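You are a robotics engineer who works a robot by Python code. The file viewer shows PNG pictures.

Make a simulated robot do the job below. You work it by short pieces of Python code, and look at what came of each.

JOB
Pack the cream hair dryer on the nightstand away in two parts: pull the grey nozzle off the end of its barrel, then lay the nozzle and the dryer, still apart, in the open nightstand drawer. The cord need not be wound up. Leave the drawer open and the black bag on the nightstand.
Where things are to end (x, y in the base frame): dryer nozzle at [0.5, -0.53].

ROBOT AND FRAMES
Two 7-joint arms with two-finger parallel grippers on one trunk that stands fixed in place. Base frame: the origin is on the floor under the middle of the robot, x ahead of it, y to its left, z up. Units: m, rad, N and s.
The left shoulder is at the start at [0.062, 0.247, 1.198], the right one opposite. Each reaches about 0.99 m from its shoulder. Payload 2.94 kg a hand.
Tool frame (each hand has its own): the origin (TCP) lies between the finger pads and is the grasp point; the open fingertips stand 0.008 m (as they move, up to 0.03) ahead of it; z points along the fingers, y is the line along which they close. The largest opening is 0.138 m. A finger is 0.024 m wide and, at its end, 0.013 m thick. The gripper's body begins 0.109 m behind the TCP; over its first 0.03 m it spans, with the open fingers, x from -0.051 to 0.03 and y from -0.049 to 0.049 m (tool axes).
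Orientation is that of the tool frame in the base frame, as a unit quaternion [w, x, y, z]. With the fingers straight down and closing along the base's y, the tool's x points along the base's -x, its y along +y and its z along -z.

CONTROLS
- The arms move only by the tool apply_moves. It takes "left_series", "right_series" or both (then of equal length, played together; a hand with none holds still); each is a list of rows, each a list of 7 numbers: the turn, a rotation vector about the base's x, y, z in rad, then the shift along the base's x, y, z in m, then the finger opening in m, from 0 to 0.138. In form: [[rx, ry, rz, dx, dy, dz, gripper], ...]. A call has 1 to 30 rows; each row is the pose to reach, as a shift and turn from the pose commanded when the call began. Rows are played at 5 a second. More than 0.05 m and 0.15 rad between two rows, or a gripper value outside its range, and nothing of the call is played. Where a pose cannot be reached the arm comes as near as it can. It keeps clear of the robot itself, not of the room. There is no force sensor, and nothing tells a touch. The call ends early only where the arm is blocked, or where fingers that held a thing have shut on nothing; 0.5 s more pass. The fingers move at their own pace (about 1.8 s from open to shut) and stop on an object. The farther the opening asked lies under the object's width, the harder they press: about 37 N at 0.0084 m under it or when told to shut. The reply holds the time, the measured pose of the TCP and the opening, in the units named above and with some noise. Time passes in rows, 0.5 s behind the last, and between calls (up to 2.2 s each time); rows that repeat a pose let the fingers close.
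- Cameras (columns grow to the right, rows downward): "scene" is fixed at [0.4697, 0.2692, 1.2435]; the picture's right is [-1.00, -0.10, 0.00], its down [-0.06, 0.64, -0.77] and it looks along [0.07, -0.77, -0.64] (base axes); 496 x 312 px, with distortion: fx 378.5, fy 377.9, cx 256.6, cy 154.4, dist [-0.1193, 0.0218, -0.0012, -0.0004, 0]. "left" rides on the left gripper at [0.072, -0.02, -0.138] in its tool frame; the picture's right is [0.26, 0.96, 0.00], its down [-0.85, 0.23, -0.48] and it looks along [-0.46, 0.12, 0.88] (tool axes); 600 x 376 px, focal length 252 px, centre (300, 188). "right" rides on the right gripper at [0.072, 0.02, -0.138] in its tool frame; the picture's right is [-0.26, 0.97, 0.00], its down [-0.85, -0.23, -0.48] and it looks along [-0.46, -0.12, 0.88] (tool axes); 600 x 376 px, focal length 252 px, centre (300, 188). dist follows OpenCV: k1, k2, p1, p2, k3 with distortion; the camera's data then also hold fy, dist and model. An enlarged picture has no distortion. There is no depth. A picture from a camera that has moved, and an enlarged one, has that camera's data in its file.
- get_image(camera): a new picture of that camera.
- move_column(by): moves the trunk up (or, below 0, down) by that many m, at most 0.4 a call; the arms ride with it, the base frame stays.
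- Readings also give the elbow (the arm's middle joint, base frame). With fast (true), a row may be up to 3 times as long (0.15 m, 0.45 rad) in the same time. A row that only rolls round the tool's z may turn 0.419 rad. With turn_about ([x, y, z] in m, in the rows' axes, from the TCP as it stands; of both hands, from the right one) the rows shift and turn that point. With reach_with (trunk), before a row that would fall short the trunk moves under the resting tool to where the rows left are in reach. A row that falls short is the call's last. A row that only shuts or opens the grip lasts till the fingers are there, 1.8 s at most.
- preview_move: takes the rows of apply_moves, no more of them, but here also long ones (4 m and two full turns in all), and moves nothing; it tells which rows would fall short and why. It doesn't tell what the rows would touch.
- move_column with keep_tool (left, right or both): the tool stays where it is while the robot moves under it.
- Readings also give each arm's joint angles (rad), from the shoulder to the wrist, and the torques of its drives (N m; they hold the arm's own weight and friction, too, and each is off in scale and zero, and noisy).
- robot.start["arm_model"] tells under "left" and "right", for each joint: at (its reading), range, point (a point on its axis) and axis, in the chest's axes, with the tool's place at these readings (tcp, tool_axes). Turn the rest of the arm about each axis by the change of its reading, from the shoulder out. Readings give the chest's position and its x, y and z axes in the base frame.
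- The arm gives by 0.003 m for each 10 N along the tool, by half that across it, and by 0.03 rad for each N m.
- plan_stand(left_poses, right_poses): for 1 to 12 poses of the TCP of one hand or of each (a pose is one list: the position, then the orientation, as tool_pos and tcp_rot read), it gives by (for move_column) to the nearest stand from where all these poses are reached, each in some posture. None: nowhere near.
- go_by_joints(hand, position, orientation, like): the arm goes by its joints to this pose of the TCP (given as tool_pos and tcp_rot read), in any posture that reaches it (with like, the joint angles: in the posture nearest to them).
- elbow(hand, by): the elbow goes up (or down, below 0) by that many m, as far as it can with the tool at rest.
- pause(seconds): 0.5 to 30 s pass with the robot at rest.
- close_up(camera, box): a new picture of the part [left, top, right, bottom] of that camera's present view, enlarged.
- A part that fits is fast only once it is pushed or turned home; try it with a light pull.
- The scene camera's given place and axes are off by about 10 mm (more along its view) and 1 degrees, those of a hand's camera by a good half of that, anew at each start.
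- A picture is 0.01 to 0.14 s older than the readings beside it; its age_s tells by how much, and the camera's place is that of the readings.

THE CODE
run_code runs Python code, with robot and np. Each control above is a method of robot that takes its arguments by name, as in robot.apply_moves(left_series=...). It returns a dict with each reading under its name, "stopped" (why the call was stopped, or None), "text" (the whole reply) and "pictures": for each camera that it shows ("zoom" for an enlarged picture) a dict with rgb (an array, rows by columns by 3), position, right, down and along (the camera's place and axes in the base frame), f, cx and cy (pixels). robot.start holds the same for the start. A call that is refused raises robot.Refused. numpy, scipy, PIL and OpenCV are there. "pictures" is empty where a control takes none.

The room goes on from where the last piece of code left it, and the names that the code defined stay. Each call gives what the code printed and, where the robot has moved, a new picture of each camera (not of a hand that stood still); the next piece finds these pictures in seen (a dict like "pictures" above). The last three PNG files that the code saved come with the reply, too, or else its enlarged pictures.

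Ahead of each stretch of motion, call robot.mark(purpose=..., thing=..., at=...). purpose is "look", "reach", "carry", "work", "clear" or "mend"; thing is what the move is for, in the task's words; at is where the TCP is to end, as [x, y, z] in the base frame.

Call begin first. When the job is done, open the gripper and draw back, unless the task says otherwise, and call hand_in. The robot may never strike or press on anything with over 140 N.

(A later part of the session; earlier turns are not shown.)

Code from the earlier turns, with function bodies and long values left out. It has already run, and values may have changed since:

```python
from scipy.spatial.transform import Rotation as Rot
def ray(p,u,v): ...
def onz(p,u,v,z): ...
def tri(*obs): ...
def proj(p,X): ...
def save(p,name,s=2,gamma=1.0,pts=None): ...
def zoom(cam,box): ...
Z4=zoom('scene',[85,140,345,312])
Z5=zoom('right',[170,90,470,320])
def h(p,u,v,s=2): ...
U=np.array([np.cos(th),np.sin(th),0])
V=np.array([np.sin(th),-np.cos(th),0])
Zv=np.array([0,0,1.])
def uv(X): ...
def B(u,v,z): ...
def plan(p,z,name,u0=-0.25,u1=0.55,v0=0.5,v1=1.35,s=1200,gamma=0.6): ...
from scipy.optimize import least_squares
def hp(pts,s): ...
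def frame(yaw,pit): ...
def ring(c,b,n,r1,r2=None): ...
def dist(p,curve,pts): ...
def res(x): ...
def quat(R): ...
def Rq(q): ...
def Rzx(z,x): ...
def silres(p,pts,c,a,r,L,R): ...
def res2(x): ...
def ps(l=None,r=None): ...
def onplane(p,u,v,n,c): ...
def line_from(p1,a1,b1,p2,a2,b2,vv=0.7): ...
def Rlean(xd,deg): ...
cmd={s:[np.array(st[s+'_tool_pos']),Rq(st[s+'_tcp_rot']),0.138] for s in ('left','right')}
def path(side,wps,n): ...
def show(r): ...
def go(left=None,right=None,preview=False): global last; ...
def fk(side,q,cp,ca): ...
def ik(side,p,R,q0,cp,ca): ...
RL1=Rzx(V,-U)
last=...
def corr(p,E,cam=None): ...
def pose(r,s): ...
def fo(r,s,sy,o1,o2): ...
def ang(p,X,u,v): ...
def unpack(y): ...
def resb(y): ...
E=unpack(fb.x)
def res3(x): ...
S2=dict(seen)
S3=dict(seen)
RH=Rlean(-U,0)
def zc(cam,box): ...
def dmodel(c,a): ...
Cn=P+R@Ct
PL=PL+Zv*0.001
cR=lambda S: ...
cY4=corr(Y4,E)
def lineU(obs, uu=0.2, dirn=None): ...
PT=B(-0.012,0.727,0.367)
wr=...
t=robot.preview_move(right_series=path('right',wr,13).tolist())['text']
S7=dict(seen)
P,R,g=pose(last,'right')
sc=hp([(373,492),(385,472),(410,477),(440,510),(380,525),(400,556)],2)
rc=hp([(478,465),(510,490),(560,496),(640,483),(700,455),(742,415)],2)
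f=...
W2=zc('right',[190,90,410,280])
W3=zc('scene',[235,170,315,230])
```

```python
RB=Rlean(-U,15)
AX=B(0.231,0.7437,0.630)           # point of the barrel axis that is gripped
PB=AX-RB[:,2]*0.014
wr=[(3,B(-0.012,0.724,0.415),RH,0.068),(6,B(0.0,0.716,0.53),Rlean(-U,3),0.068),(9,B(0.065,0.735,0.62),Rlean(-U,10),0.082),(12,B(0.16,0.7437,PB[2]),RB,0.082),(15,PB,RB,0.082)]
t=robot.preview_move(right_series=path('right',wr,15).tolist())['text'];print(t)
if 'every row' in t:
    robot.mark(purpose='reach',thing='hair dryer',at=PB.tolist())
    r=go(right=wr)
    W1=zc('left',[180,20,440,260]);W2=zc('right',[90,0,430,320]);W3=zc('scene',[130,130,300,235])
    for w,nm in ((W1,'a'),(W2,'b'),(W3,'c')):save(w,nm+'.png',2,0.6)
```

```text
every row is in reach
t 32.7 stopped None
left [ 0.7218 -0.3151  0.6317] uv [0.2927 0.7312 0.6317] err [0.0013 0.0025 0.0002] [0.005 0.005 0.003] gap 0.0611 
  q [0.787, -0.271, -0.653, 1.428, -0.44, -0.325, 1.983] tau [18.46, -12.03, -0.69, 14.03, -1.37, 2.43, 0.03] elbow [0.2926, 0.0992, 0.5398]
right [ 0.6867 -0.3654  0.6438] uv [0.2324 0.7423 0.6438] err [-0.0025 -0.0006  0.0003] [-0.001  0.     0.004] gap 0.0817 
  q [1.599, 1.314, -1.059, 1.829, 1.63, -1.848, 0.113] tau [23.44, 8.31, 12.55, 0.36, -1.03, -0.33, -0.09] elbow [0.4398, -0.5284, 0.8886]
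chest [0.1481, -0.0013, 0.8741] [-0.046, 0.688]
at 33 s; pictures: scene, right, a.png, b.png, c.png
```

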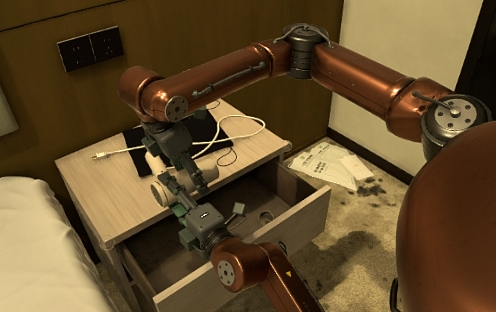

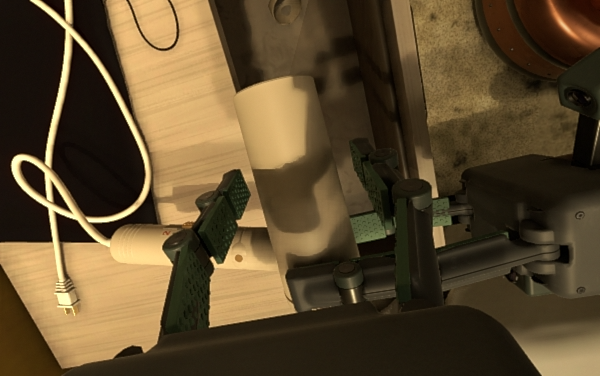

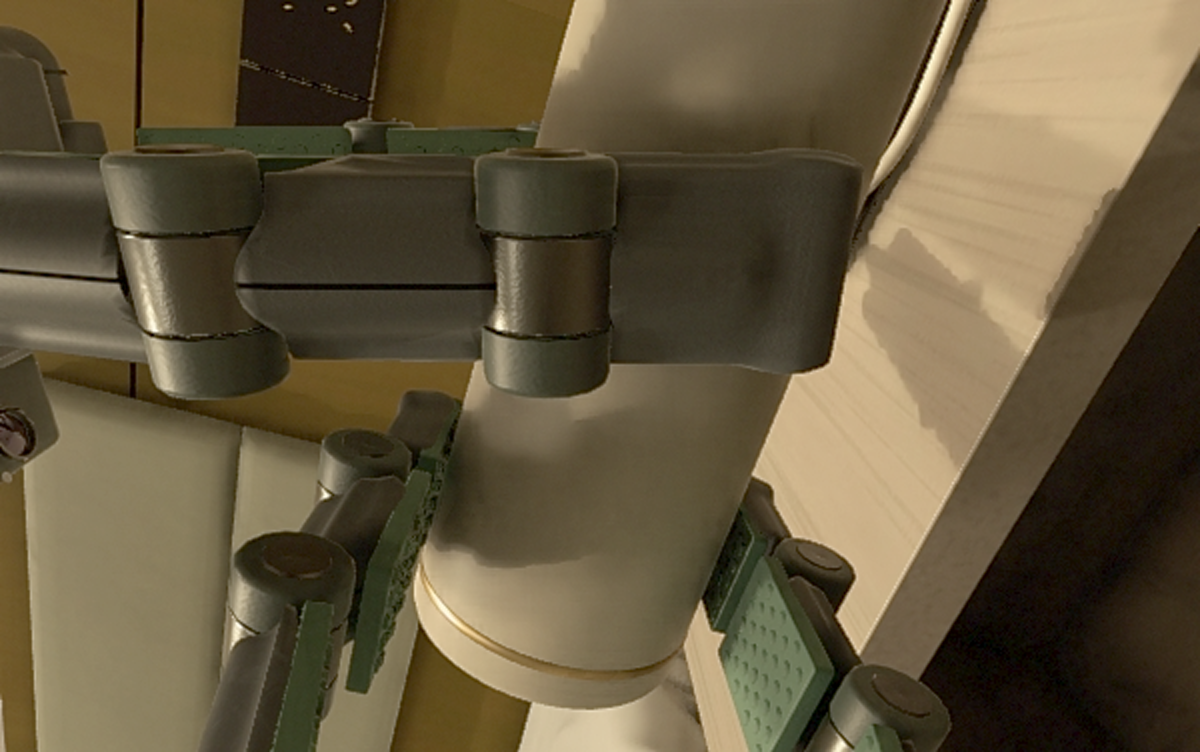

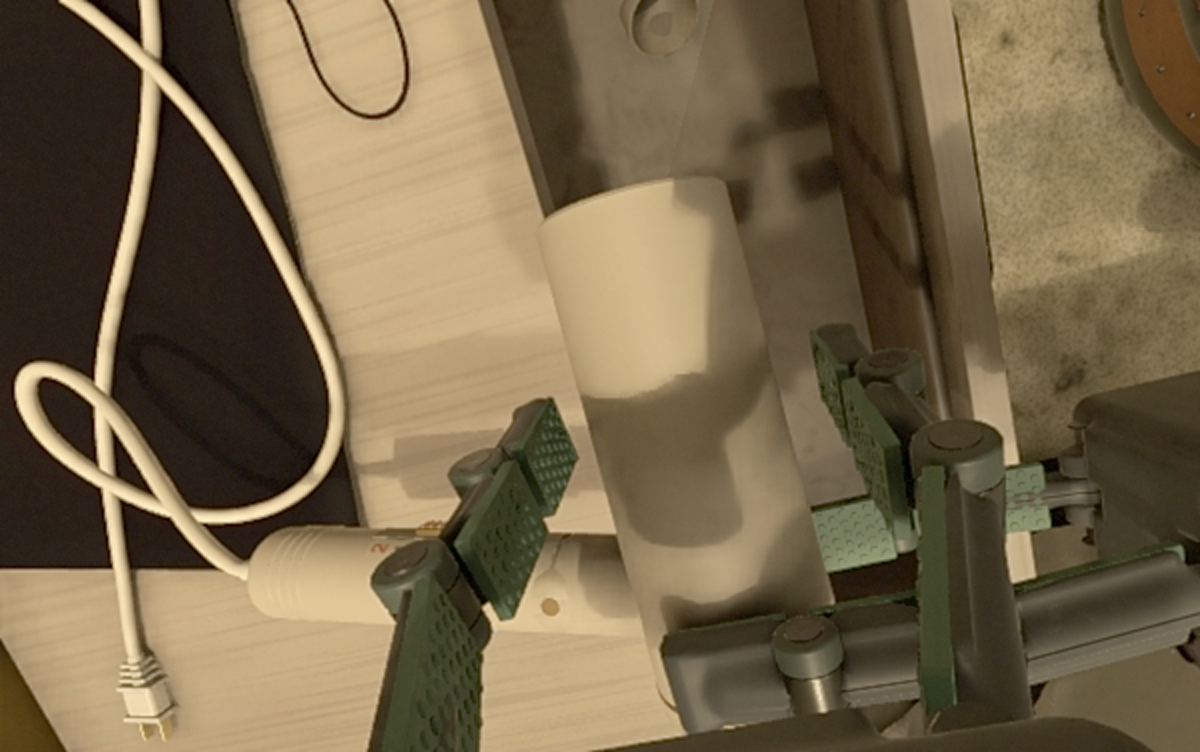

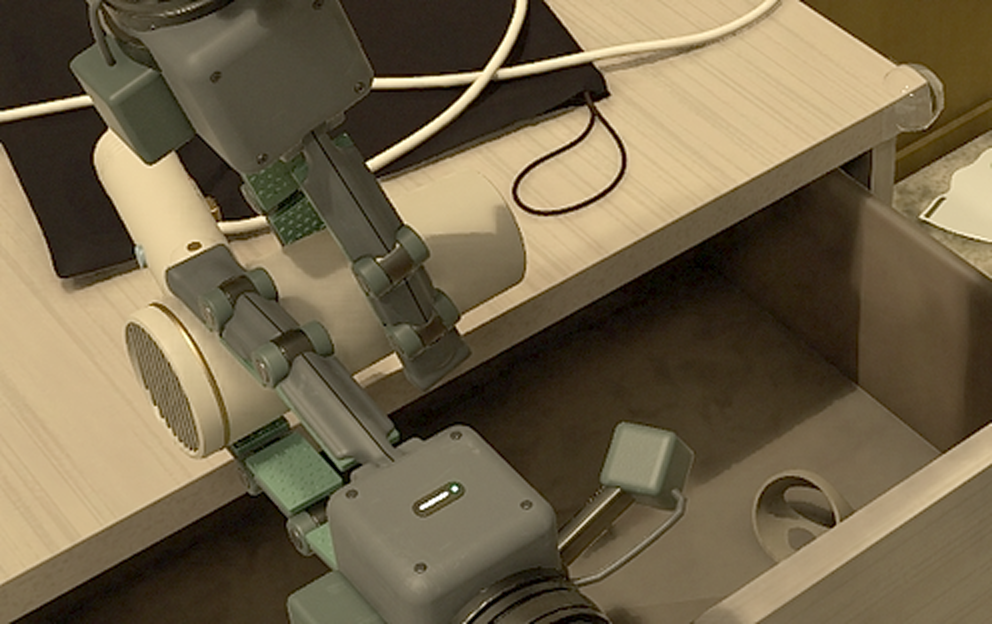

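```python
def dpose(u,v,z,yaw,pitch):
    Rd=Rot.from_rotvec(Zv*np.radians(yaw)).as_matrix();a=Rd@(-U)
    Rd=Rot.from_rotvec(np.cross(a,-Zv)*np.radians(pitch)).as_matrix()@Rd
    R=Rd@RB;return B(u,v,z)-R[:,2]*0.014,R
print('nozzle',uv(onz(*h(W2,663,15),0.348)),onz(*h(W2,663,15),0.348))
r=go(right=[(1,PB,RB,0.046)])
if 0.054<r['right_finger_gap']<0.060:
    PLo=B(0.33,0.52,0.66)
    robot.mark(purpose='clear',thing='hair dryer',at=PLo.tolist())
    r=go(left=[(1,PL,RL1,0.09),(4,B(0.295,0.65,0.633),RL1,0.10),(8,PLo,RL1,0.10)])
    r8=r;V1=zc('right',[90,20,430,330]);V2=zc('scene',[120,125,240,215])
    wr=[(6,*dpose(0.19,0.738,0.622,45,4),0.046),(14,*dpose(0.145,0.728,0.585,90,18),0.046)]
    try:
        rows=path('right',wr,14)
    except AssertionError as e:
        wr=[(8,)+wr[0][1:],(16,)+wr[1][1:]];rows=path('right',wr,16)
    t=robot.preview_move(right_series=rows.tolist())['text'];print(t)
    if 'every row' in t and not r['stopped']:
        robot.mark(purpose='carry',thing='hair dryer',at=dpose(0.145,0.742,0.356,90,0)[0].tolist())
        r=go(right=wr)
    V3=zc('scene',[80,90,340,270])
    for w,nm in ((V1,'a'),(V2,'b'),(V3,'c')):save(w,nm+'.png',2,0.6)
```

```text
nozzle [0.0083 0.7279 0.348 ] [ 0.51705757 -0.51245078  0.348     ]
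t 33.7 stopped None
left [ 0.7218 -0.3147  0.6315] uv [0.293  0.7309 0.6315] err [0.0013 0.0029 0.    ] [0.005 0.005 0.003] gap 0.0611 
  q [0.787, -0.269, -0.653, 1.429, -0.438, -0.328, 1.983] tau [18.88, -13.02, -0.45, 14.32, -1.29, 2.3, 0.07] elbow [0.2926, 0.0992, 0.5398]
right [ 0.6862 -0.3659  0.6438] uv [0.2317 0.7423 0.6438] err [-0.003  -0.0011  0.0003] [ 0.    -0.002  0.004] gap 0.0567 
  q [1.595, 1.316, -1.058, 1.831, 1.63, -1.847, 0.113] tau [23.68, 7.54, 12.17, 0.35, -0.78, -0.61, -0.13] elbow [0.4398, -0.5246, 0.8876]
chest [0.1482, -0.0012, 0.8741] [-0.046, 0.688]
t 36.6 stopped None
left [ 0.5996 -0.1366  0.6609] uv [0.331  0.5183 0.6609] err [-0.0005  0.0019  0.0009] [-0.003  0.007  0.001] gap 0.099 
  q [0.476, 0.175, -0.834, 2.182, -0.337, -0.578, 1.991] tau [8.71, -4.17, 1.93, 11.01, -1.28, 1.57, -0.11] elbow [0.2127, 0.2746, 0.4907]
right [ 0.6862 -0.365   0.6426] uv [0.2323 0.7417 0.6426] err [-0.003  -0.0002 -0.0009] [0.001 0.006 0.004] gap 0.0567 
  q [1.595, 1.312, -1.058, 1.826, 1.63, -1.848, 0.11] tau [26.25, 9.26, 13.27, -0.01, -1.24, -0.55, -0.09] elbow [0.4376, -0.5248, 0.8901]
chest [0.1481, -0.0011, 0.8741] [-0.046, 0.688]
every row is in reach
t 40.7 stopped None
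left [ 0.5997 -0.1364  0.6612] uv [0.3312 0.5182 0.6612] err [-0.0004  0.0021  0.0012] [-0.003  0.008  0.002] gap 0.099 
  q [0.475, 0.175, -0.834, 2.18, -0.337, -0.574, 1.991] tau [9.13, -4.26, 1.74, 10.68, -1.16, 1.48, -0.14] elbow [0.2158, 0.273, 0.4943]
right [ 0.6132 -0.4165  0.5981] uv [0.1442 0.7271 0.5981] err [-0.0017  0.0006 -0.0009] [-0.007  0.    -0.   ] gap 0.0567 
  q [1.323, 1.703, -1.007, 2.121, 1.684, -1.363, -1.573] tau [18.9, 12.48, 13.48, -1.21, -0.94, 0.1, -0.2] elbow [0.3163, -0.5965, 0.9301]
chest [0.1478, -0.0011, 0.8745] [-0.046, 0.688]
at 41 s; pictures: scene, right, left, a.png, b.png, c.png
```

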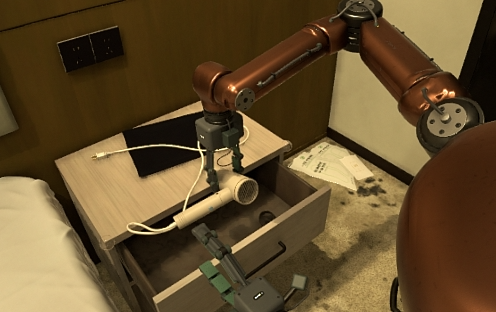

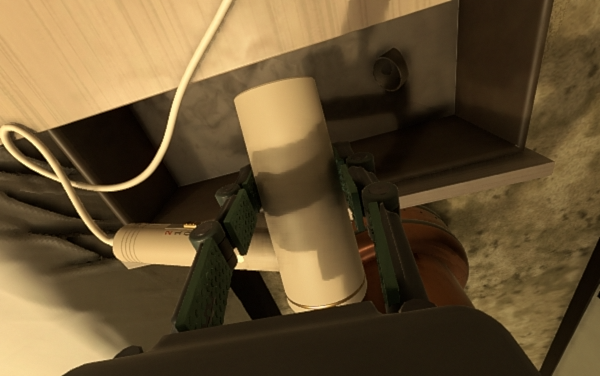

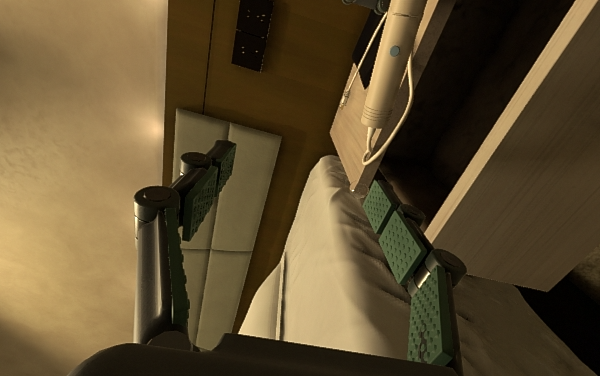

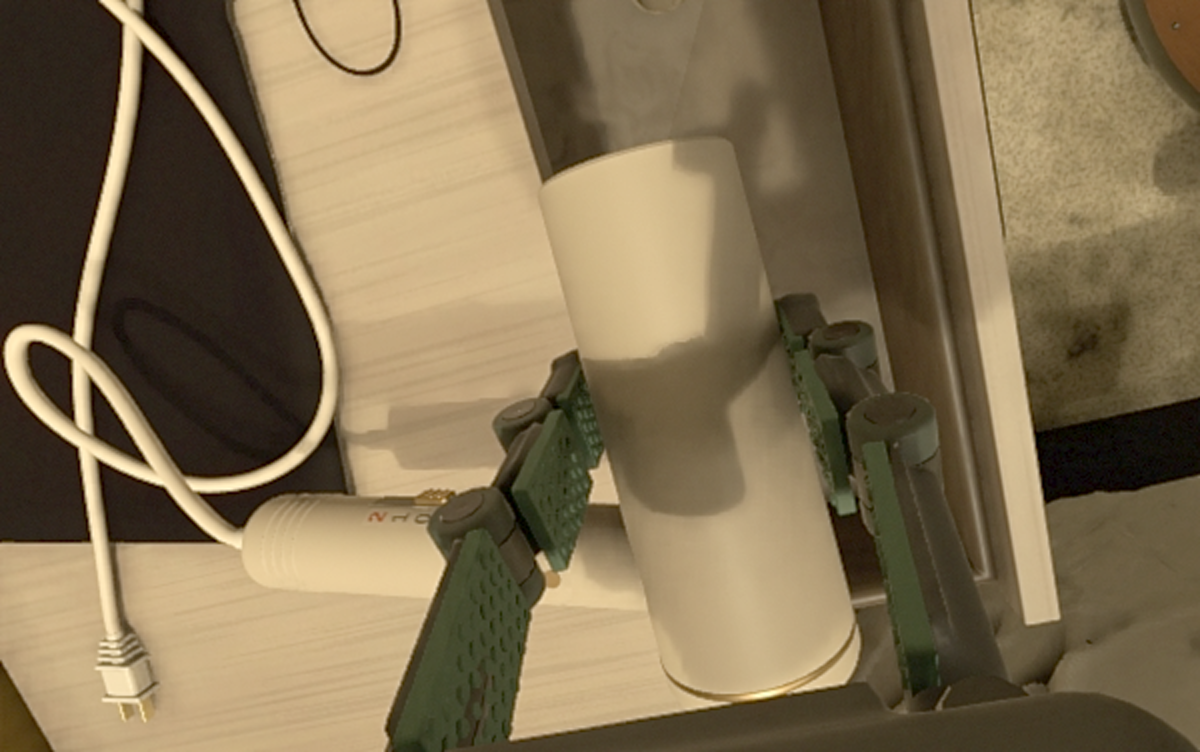

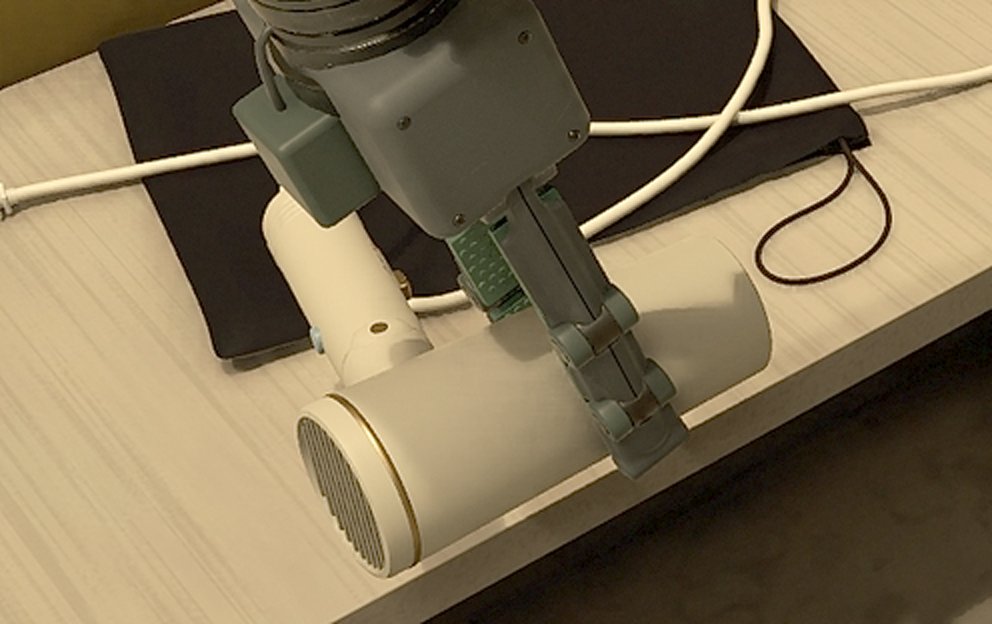

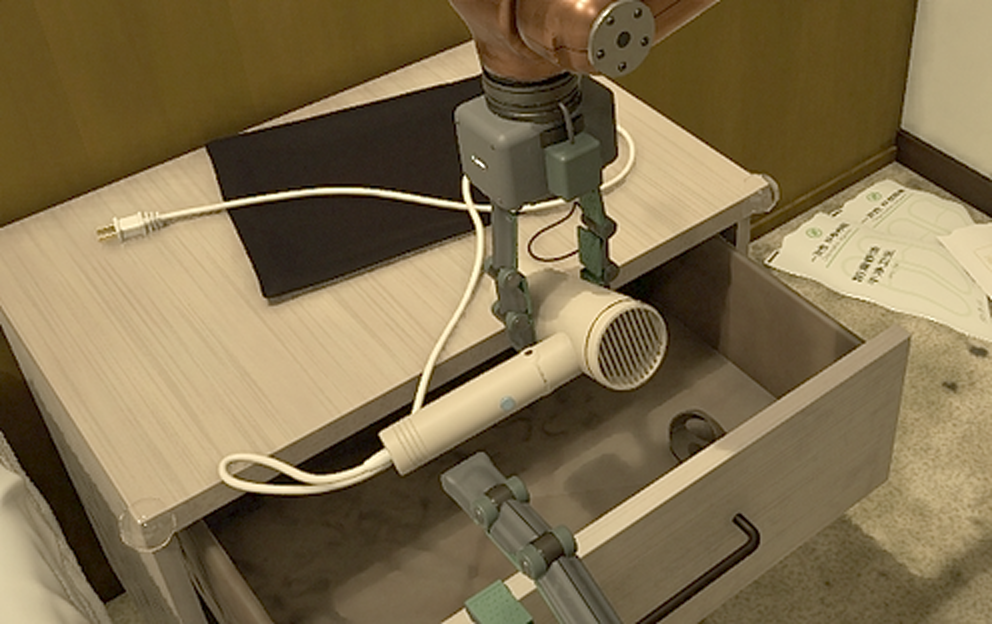

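```python
S9=dict(seen);r9=last
print('loop tip',uv(tri(h(V3,222,468),(cR(S9),2,133),(corr(S9['left'],E,'left'),365,163))[0]))
print('handle end',uv(tri(h(V3,388,456),(cR(S9),112,242))[0]))
print('nozzle',tri(h(V3,695,438),(cR(S9),386,74)))
P8,R8,_=pose(r8,'right')
sV1=hp([(545,182),(590,161),(640,146),(690,138),(728,139)],2);gV1=hp([(666,674),(700,692),(750,698),(800,683),(840,654),(857,625)],2)
sV2=hp([(725,240),(748,268),(764,305),(771,340),(768,362)],2);gV2=hp([(330,394),(360,420),(388,465),(410,515),(420,558)],2)
rV2=hp([(297,422),(303,460),(322,505),(350,551),(378,575)],2)
def rr(y):
    c=y[:3];a,b,n=frame(y[3],y[4])
    return np.r_[dist(V1,ring(c,b,n,0.0272),sV1),dist(V2,ring(c,b,n,0.0272),sV2),dist(V1,ring(c-a*y[5],b,n,0.0315),gV1),dist(V2,ring(c-a*y[5],b,n,0.0315),gV2),dist(V2,ring(c-a*y[6],b,n,0.0305),rV2)]
f=least_squares(rr,np.r_[Cn,np.radians(224.6),0,0.1424,0.152],x_scale=0.01);y=f.x
print(uv(y[:3]),np.degrees(y[3:5]),y[5:],np.abs(f.fun).max())
a,b,n=frame(y[3],y[4])
body=np.vstack([ring(y[:3]-a*s,b,n,0.0272+0.0045*s/0.15)[::10] for s in np.linspace(0,y[6],16)])
bodyT=(body-P8)@R8
handT=np.array([[xx,0,zz] for xx,zz in [(0.076,-0.142),(0.092,-0.167),(0.057,-0.16),(0.032,-0.109),(-0.032,-0.109),(-0.051,-0.12),(-0.051,-0.16),(0.016,-0.04),(-0.016,-0.04),(0.016,-0.08)]])
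def clear(P,R,ptsT):
    X=P+ptsT@R.T;v=X@V;z=X[:,2];o=[]
    for v0,v1,z0,z1 in ((0.799,1.2,0.494,0.518),(0.598,0.618,0.3,0.492),(0.6,0.631,0.3,0.466),(0.6,0.93,0.2,0.325)):
        dv=np.maximum(v0-v,v-v1);dz=np.maximum(z0-z,z-z1)
        o.append(np.where((dv<0)&(dz<0),np.maximum(dv,dz),np.hypot(np.maximum(dv,0),np.maximum(dz,0))).min())
    return np.round(o,4)
wr=[(4,*dpose(0.135,0.721,0.505,90,22),0.046),(7,*dpose(0.13,0.738,0.452,90,22),0.046),(10,*dpose(0.13,0.748,0.405,90,12),0.046),(13,*dpose(0.13,0.744,0.372,90,2),0.046)]
for row in path('right',wr,13):
    P=cmd['right'][0]+row[3:6];R=Rot.from_rotvec(row[:3]).as_matrix()@cmd['right'][1]
    print(uv(P),clear(P,R,bodyT),clear(P,R,handT))
go(right=wr,preview=True)
```

```text
loop tip [0.3941 0.8044 0.5202]
handle end [0.3136 0.6987 0.5751]
nozzle (array([ 0.516 , -0.5118,  0.3408]), [0.0004, 0.0004])
[0.1707 0.7402 0.6333] [223.63837755   0.89080608] [0.14001929 0.15088379] 2.45241932701315
[0.1436 0.7276 0.59  ] [0.03   0.0854 0.1067 0.2104] [0.1228 0.169  0.1847 0.3039]
[0.1404 0.7253 0.5683] [0.0243 0.0658 0.0867 0.1876] [0.104  0.151  0.1652 0.2817]
[0.1371 0.7231 0.5419] [0.0176 0.0422 0.0625 0.1602] [0.0832 0.1309 0.1425 0.2549]
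[0.135  0.7227 0.5189] [0.0129 0.0212 0.0413 0.1367] [0.0677 0.1161 0.1243 0.2316]
[0.1334 0.7267 0.5005] [0.0089 0.0103 0.0254 0.1183] [0.0553 0.1099 0.1139 0.2133]
[0.1312 0.734  0.4829] [0.0175 0.0174 0.0111 0.1006] [0.0443 0.1099 0.109  0.1956]
[0.13   0.7397 0.4659] [0.0304 0.0231 0.0101 0.0837] [0.0385 0.1118 0.1062 0.1786]
[0.1299 0.7432 0.4492] [0.0434 0.0268 0.0138 0.0685] [0.034  0.1128 0.1028 0.1626]
[0.1299 0.7461 0.4332] [0.0549 0.0307 0.0177 0.0558] [0.0302 0.1008 0.1001 0.1479]
[0.13   0.7473 0.419 ] [0.066  0.0333 0.0203 0.0452] [0.028  0.0845 0.0917 0.1331]
[0.13   0.7456 0.4046] [0.0779 0.0335 0.0205 0.0347] [0.0351 0.0672 0.0711 0.1173]
[0.13   0.7425 0.3914] [0.0883 0.0328 0.0198 0.0256] [0.029  0.0518 0.0507 0.1025]
[0.13   0.7409 0.3856] [0.0925 0.0322 0.0192 0.0207] [0.0281 0.0462 0.0416 0.096 ]
every row is in reach
at 41 s; pictures: scene
```

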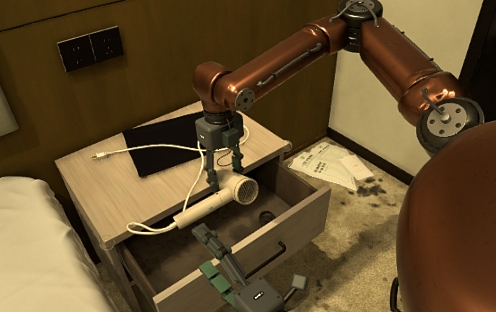

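```python
wr=[(4,*dpose(0.128,0.721,0.505,90,23),0.046),(7,*dpose(0.125,0.738,0.452,90,23),0.046),(10,*dpose(0.125,0.748,0.405,90,12),0.046),(14,*dpose(0.125,0.744,0.362,90,1.5),0.046)]
r=go(right=wr)
V3=zc('scene',[80,90,340,290]);save(V3,'a.png',2,0.55)
P,R,_=pose(r,'right');print(clear(P,R,bodyT),clear(P,R,handT))
save(robot.get_image(camera='right')['pictures']['right'],'b.png',2,0.55)
```

```text
t 44.1 stopped None
left [ 0.5997 -0.1363  0.6613] uv [0.3313 0.5181 0.6613] err [-0.0004  0.0022  0.0013] [-0.001  0.006  0.005] gap 0.099 
  q [0.476, 0.175, -0.834, 2.183, -0.337, -0.579, 1.99] tau [8.63, -4.68, 1.64, 10.25, -1.25, 1.57, -0.08] elbow [0.2132, 0.2747, 0.4914]
right [ 0.6087 -0.4397  0.3756] uv [0.1247 0.7405 0.3756] err [-0.0004 -0.     -0.    ] [-0.003 -0.    -0.004] gap 0.0567 
  q [0.974, 1.454, -1.243, 2.049, 0.827, -1.059, -1.215] tau [17.26, 14.03, 10.98, 2.94, -1.28, -0.08, -0.15] elbow [0.3309, -0.5894, 0.8131]
chest [0.1488, 0.0004, 0.8744] [-0.046, 0.688]
[0.102  0.0321 0.0191 0.0096] [0.0226 0.0444 0.0347 0.0857]
at 44 s; pictures: scene, right, a.png, b.png
```

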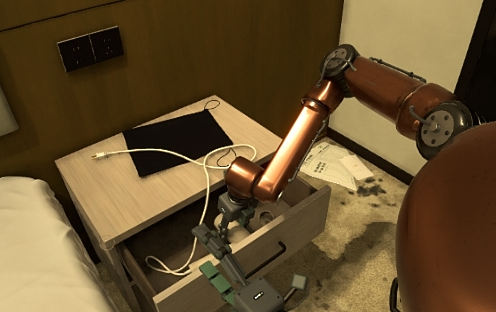

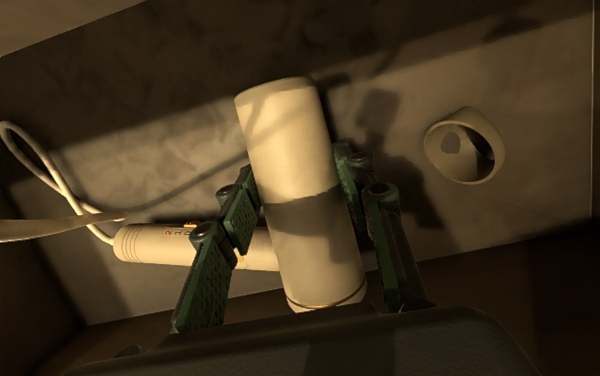

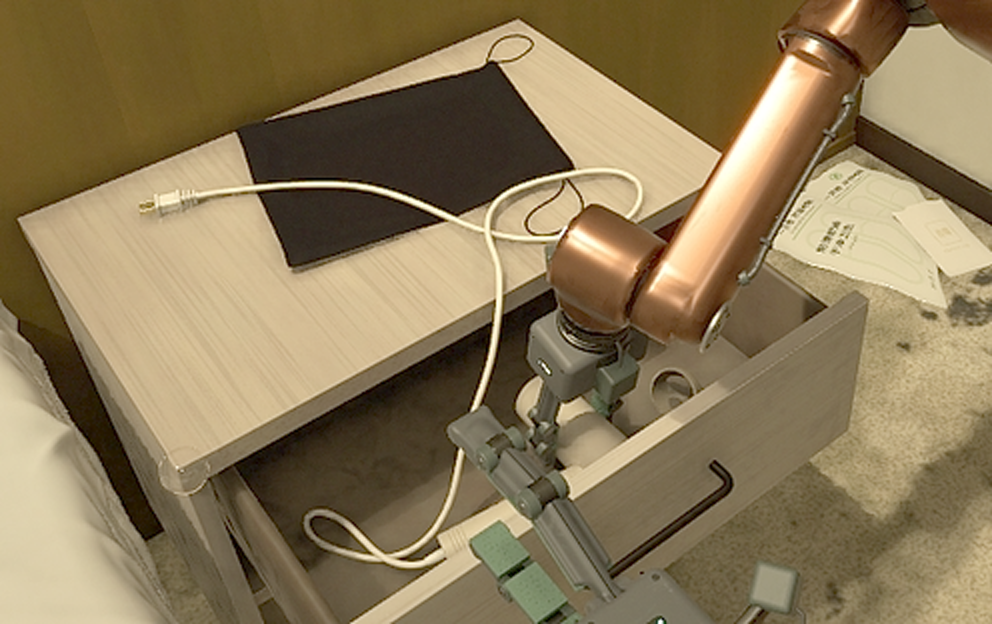

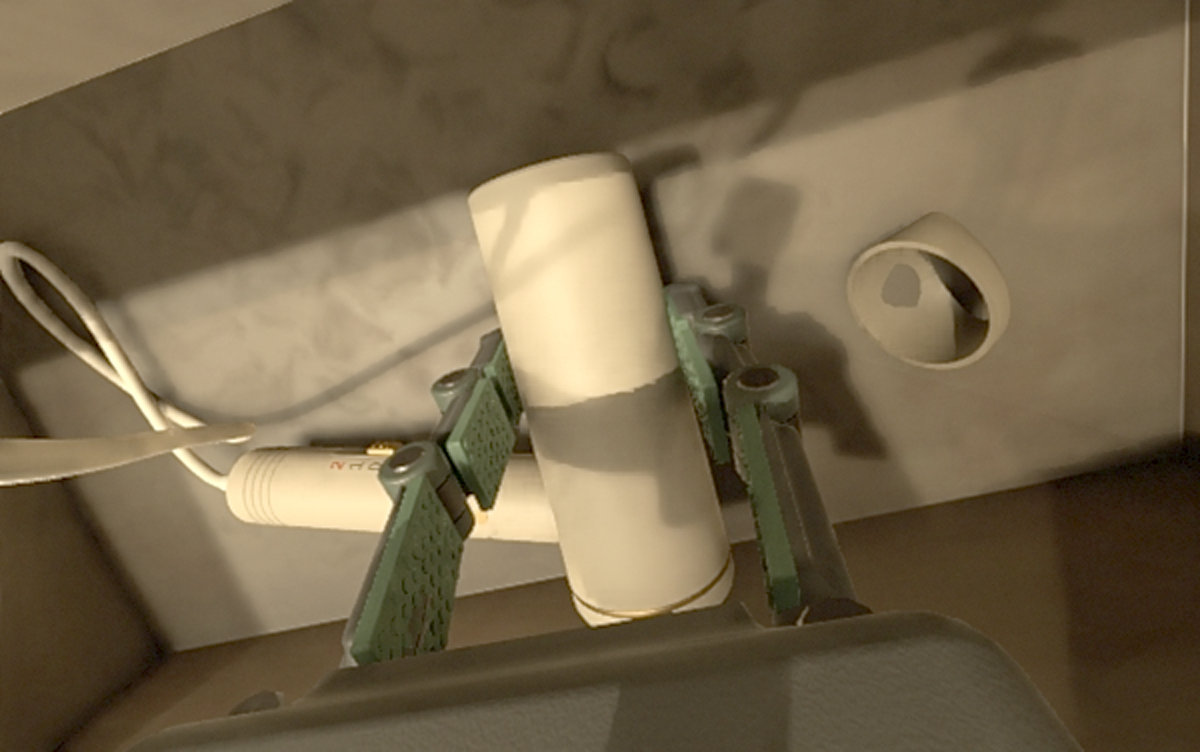

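```python
S10=dict(seen)
print('cord at edge',uv(onz(*h(V3,499,295),0.523)),'loop',uv(onz(*h(V3,555,238),0.523)),uv(onz(*h(V3,637,212),0.523)))
PD,RD=dpose(0.125,0.744,0.353,90,2)
r=go(right=[(2,PD,RD,0.046)])
robot.mark(purpose='clear',thing='hair dryer',at=B(0.09,0.66,0.66).tolist())
r=go(right=[(1,PD,RD,0.078)])
V3=zc('scene',[130,140,310,290]);save(V3,'a.png',2,0.55)
save(robot.get_image(camera='right')['pictures']['right'],'b.png',2,0.55)
```

```text
cord at edge [0.1588 0.7962 0.523 ] loop [0.0744 0.8268 0.523 ] [-0.0097  0.8065  0.523 ]
t 45.6 stopped None
left [ 0.5995 -0.1363  0.6614] uv [0.3312 0.518  0.6614] err [-0.0006  0.0022  0.0014] [-0.001  0.006  0.005] gap 0.099 
  q [0.476, 0.175, -0.834, 2.183, -0.337, -0.578, 1.99] tau [9.23, -3.88, 1.79, 10.59, -1.17, 1.44, -0.07] elbow [0.2132, 0.2747, 0.4914]
right [ 0.6082 -0.4397  0.3674] uv [0.1243 0.7401 0.3674] err [-0.001   0.      0.0008] [ 0.015 -0.02  -0.001] gap 0.0567 
  q [0.955, 1.45, -1.241, 2.032, 0.817, -1.016, -1.218] tau [14.61, 13.61, 9.13, 2.62, -0.92, -0.42, -0.33] elbow [0.3269, -0.5879, 0.8114]
chest [0.1484, 0.0005, 0.8745] [-0.046, 0.688]
t 46.5 stopped None
left [ 0.5996 -0.1361  0.6614] uv [0.3314 0.5179 0.6614] err [-0.0005  0.0024  0.0014] [-0.001  0.006  0.005] gap 0.099 
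  q [0.476, 0.175, -0.834, 2.183, -0.337, -0.579, 1.99] tau [9.11, -4.15, 1.83, 10.66, -1.19, 1.48, -0.14] elbow [0.2132, 0.2747, 0.4914]
right [ 0.608  -0.439   0.3665] uv [0.1247 0.7395 0.3665] err [-0.0012  0.0007 -0.0001] [ 0.004  0.001 -0.001] gap 0.0782 
  q [0.967, 1.443, -1.246, 2.026, 0.834, -1.038, -1.23] tau [16.2, 13.51, 9.5, 2.81, -0.95, -0.11, -0.12] elbow [0.3327, -0.5891, 0.8052]
chest [0.1486, 0.0006, 0.8744] [-0.046, 0.688]
at 48 s; pictures: scene, right, a.png, b.png
```

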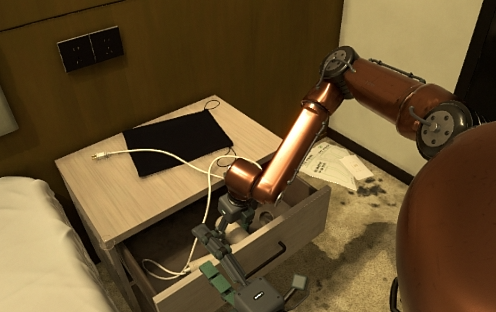

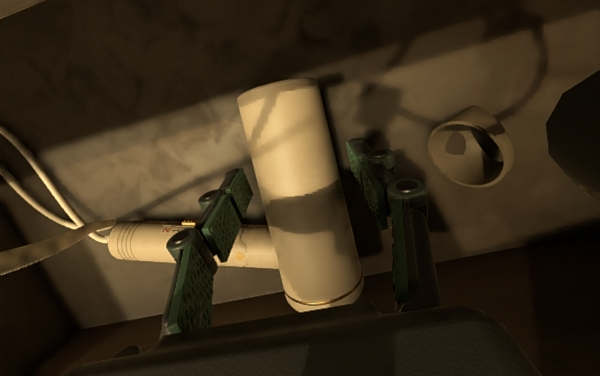

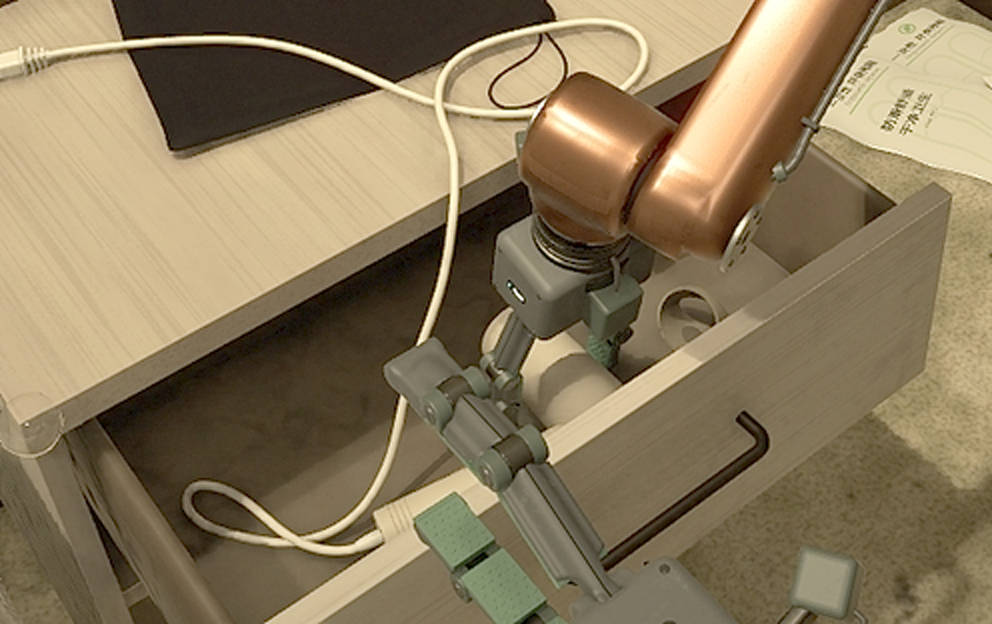

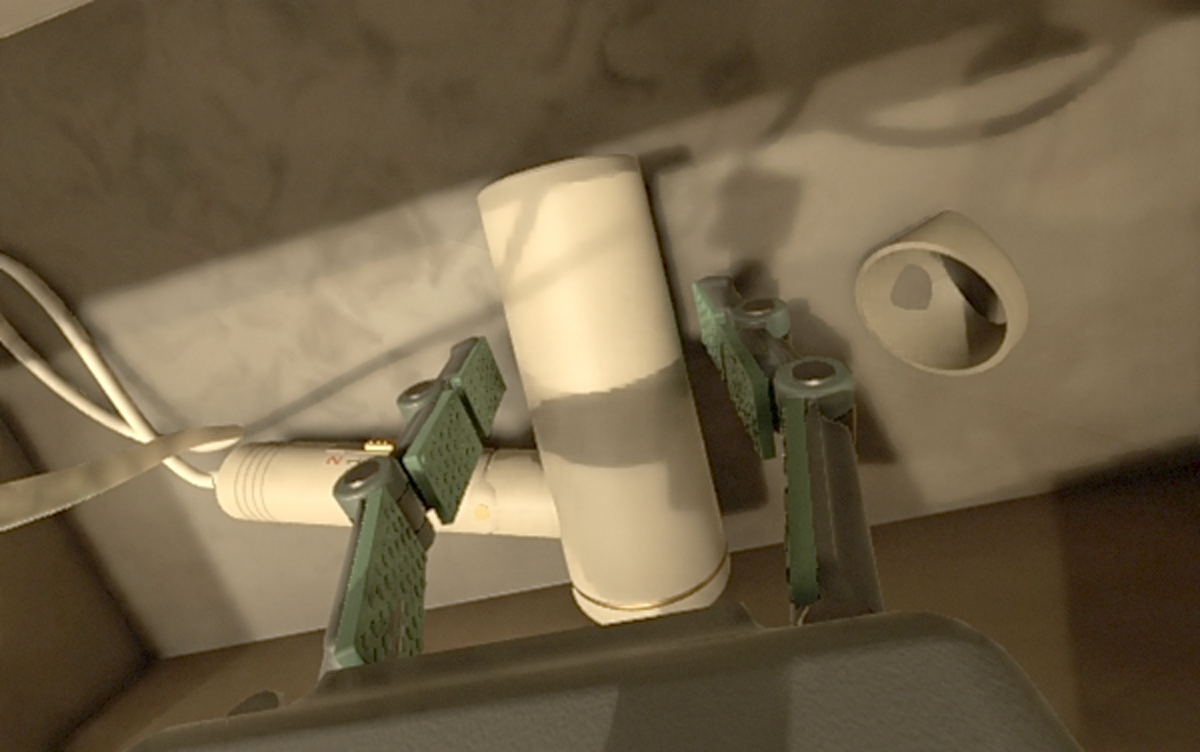

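```python
V3=zc('scene',[185,135,285,215]);save(V3,'a.png',2.4,0.55)
g_=robot.get_image(camera='right')['pictures']['right'];save(g_,'b.png',2,0.45)
V4=zc('left',[300,0,520,138]);save(V4,'c.png',2,0.5)
```

```text
at 49 s; pictures: a.png, b.png, c.png
```

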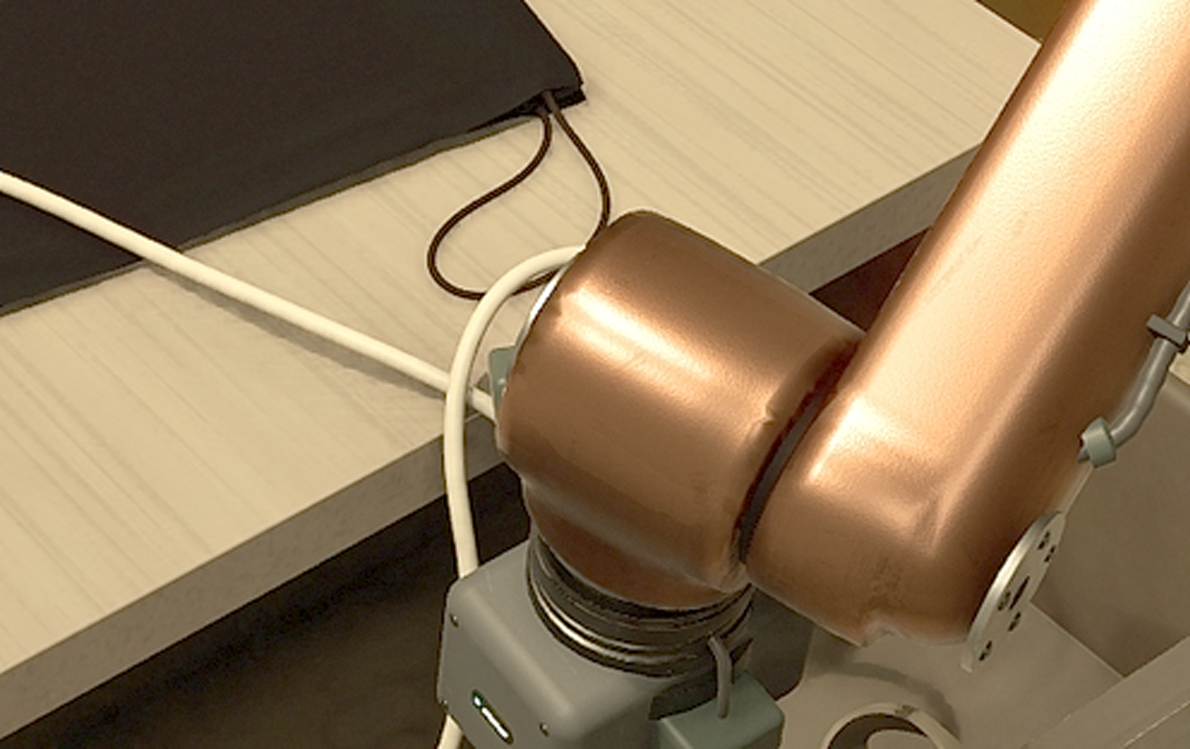

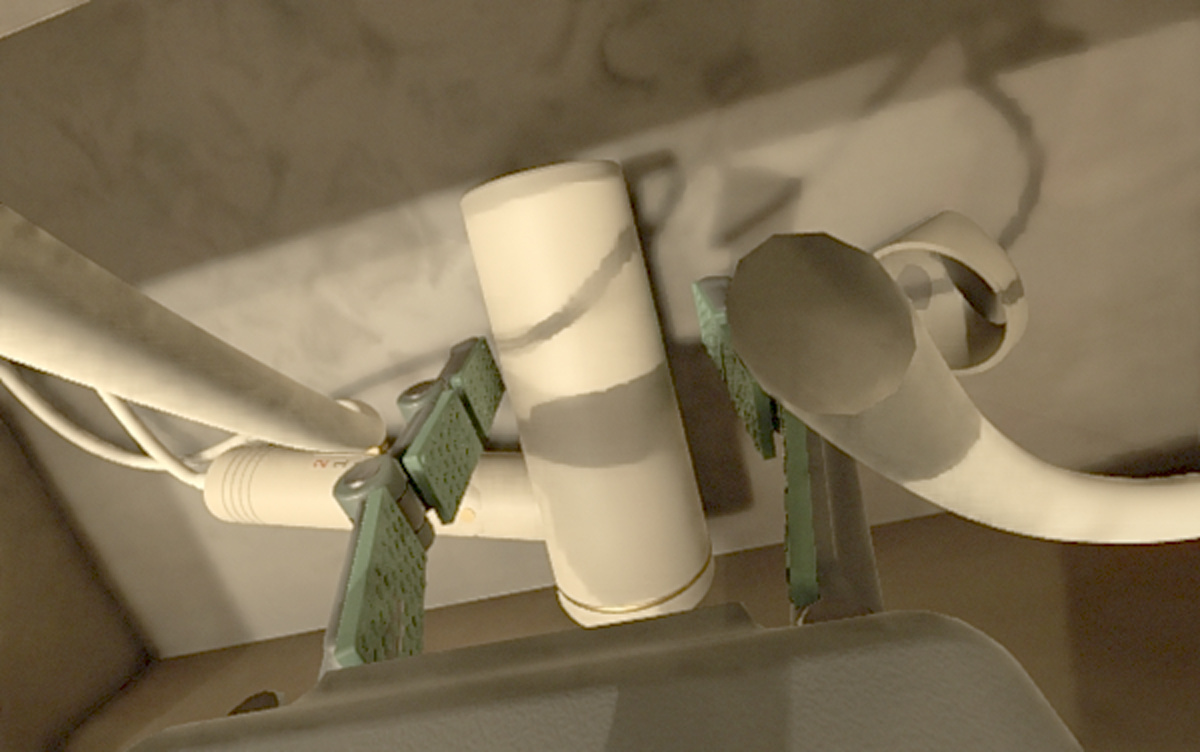

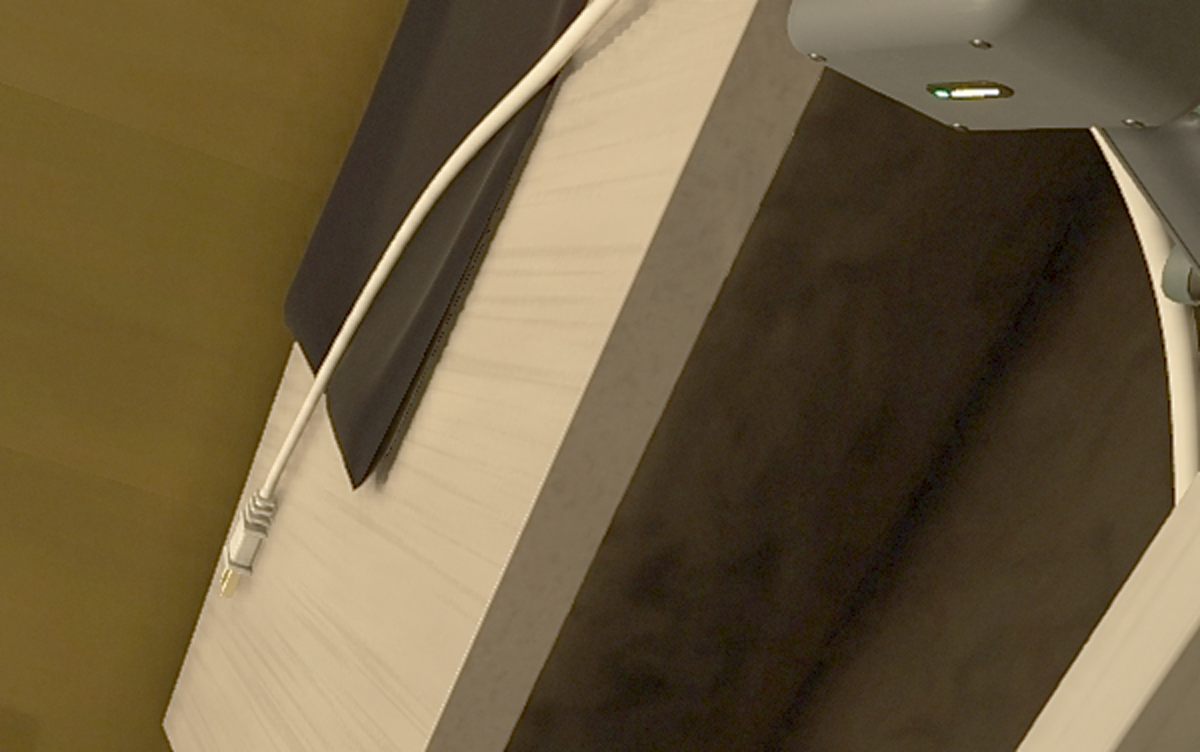

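```python
P,R,_=pose(last,'right')
gc=corr(g_,E,'right');print('cam',uv(gc['position']),uv(g_['position']))
for q in [(455,450),(458,392),(470,330),(505,282),(560,258),(466,565)]:
    print(q,[uv(onplane(*h(V3,*q,2.4),V,vv)).tolist() for vv in (0.76,0.78,0.80,0.82)])
print('plug strand',[uv(onz(*h(V3,*q,2.4),0.522)).tolist() for q in [(300,322),(440,381),(490,403)]])
print('cam corner',[uv(onplane(*h(V3,495,350,2.4),V,vv)).tolist() for vv in (0.76,0.78,0.80)])
# cord thickness 6.5 mm gives depth in the hand camera
for q,w in [((930,430),105),((1050,500),72),((1190,508),66),((20,290),135),((200,375),80),((350,430),48)]:
    o,d=ray(*h(gc,*q));dep=0.0062*252*2/w;print(q,uv(o+d*dep/(d@gc['along'])))
cen=g_['position']-g_['along']*0.0185
box=np.array([cen+g_['along']*0.0125*i+g_['right']*0.0125*j+g_['down']*0.0125*k for i in(-1,1) for j in(-1,1) for k in(-1,1)])
print(np.array([uv(b) for b in box]))
V3n=zc('scene',[185,135,285,215]);save(V3n,'a.png',2.4,0.55,box)
g2=robot.get_image(camera='right')['pictures']['right'];save(g2,'b.png',2,0.45)
V5=zc('scene',[130,140,310,290]);save(V5,'c.png',2.4,0.55)
```

```text
cam [0.1014 0.7787 0.5254] [0.1053 0.7791 0.5172]
(455, 450) [[0.1436, 0.76, 0.5519], [0.1314, 0.78, 0.5298], [0.1192, 0.8, 0.5077], [0.107, 0.82, 0.4857]]
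(458, 392) [[0.1409, 0.76, 0.5724], [0.1286, 0.78, 0.551], [0.1163, 0.8, 0.5296], [0.104, 0.82, 0.5081]]
(470, 330) [[0.1352, 0.76, 0.5922], [0.1227, 0.78, 0.5714], [0.1102, 0.8, 0.5506], [0.0977, 0.82, 0.5298]]
(505, 282) [[0.1226, 0.76, 0.6026], [0.1097, 0.78, 0.5821], [0.0968, 0.8, 0.5617], [0.0839, 0.82, 0.5412]]
(560, 258) [[0.1039, 0.76, 0.601], [0.0904, 0.78, 0.5805], [0.0769, 0.8, 0.56], [0.0634, 0.82, 0.5395]]
(466, 565) [[0.1436, 0.76, 0.5061], [0.1314, 0.78, 0.4826], [0.1192, 0.8, 0.459], [0.107, 0.82, 0.4354]]
plug strand [[0.1308, 0.864, 0.522], [0.1133, 0.8145, 0.522], [0.1074, 0.797, 0.522]]
cam corner [[0.1276, 0.76, 0.5804], [0.1149, 0.78, 0.5592], [0.1022, 0.8, 0.5381]]
(930, 430) [0.0874 0.7631 0.4965]
(1050, 500) [0.0725 0.7476 0.4842]
(1190, 508) [0.0573 0.7407 0.4798]
(20, 290) [0.1293 0.7834 0.5039]
(200, 375) [0.1366 0.7769 0.49  ]
(350, 430) [0.143  0.7641 0.4672]
[[0.1105 0.8019 0.5442]
 [0.1163 0.7786 0.5511]
 [0.0863 0.7954 0.5427]
 [0.0922 0.7721 0.5496]
 [0.1137 0.7955 0.5202]
 [0.1195 0.7722 0.5272]
 [0.0896 0.789  0.5187]
 [0.0954 0.7657 0.5257]]
at 49 s; pictures: a.png, b.png, c.png
```

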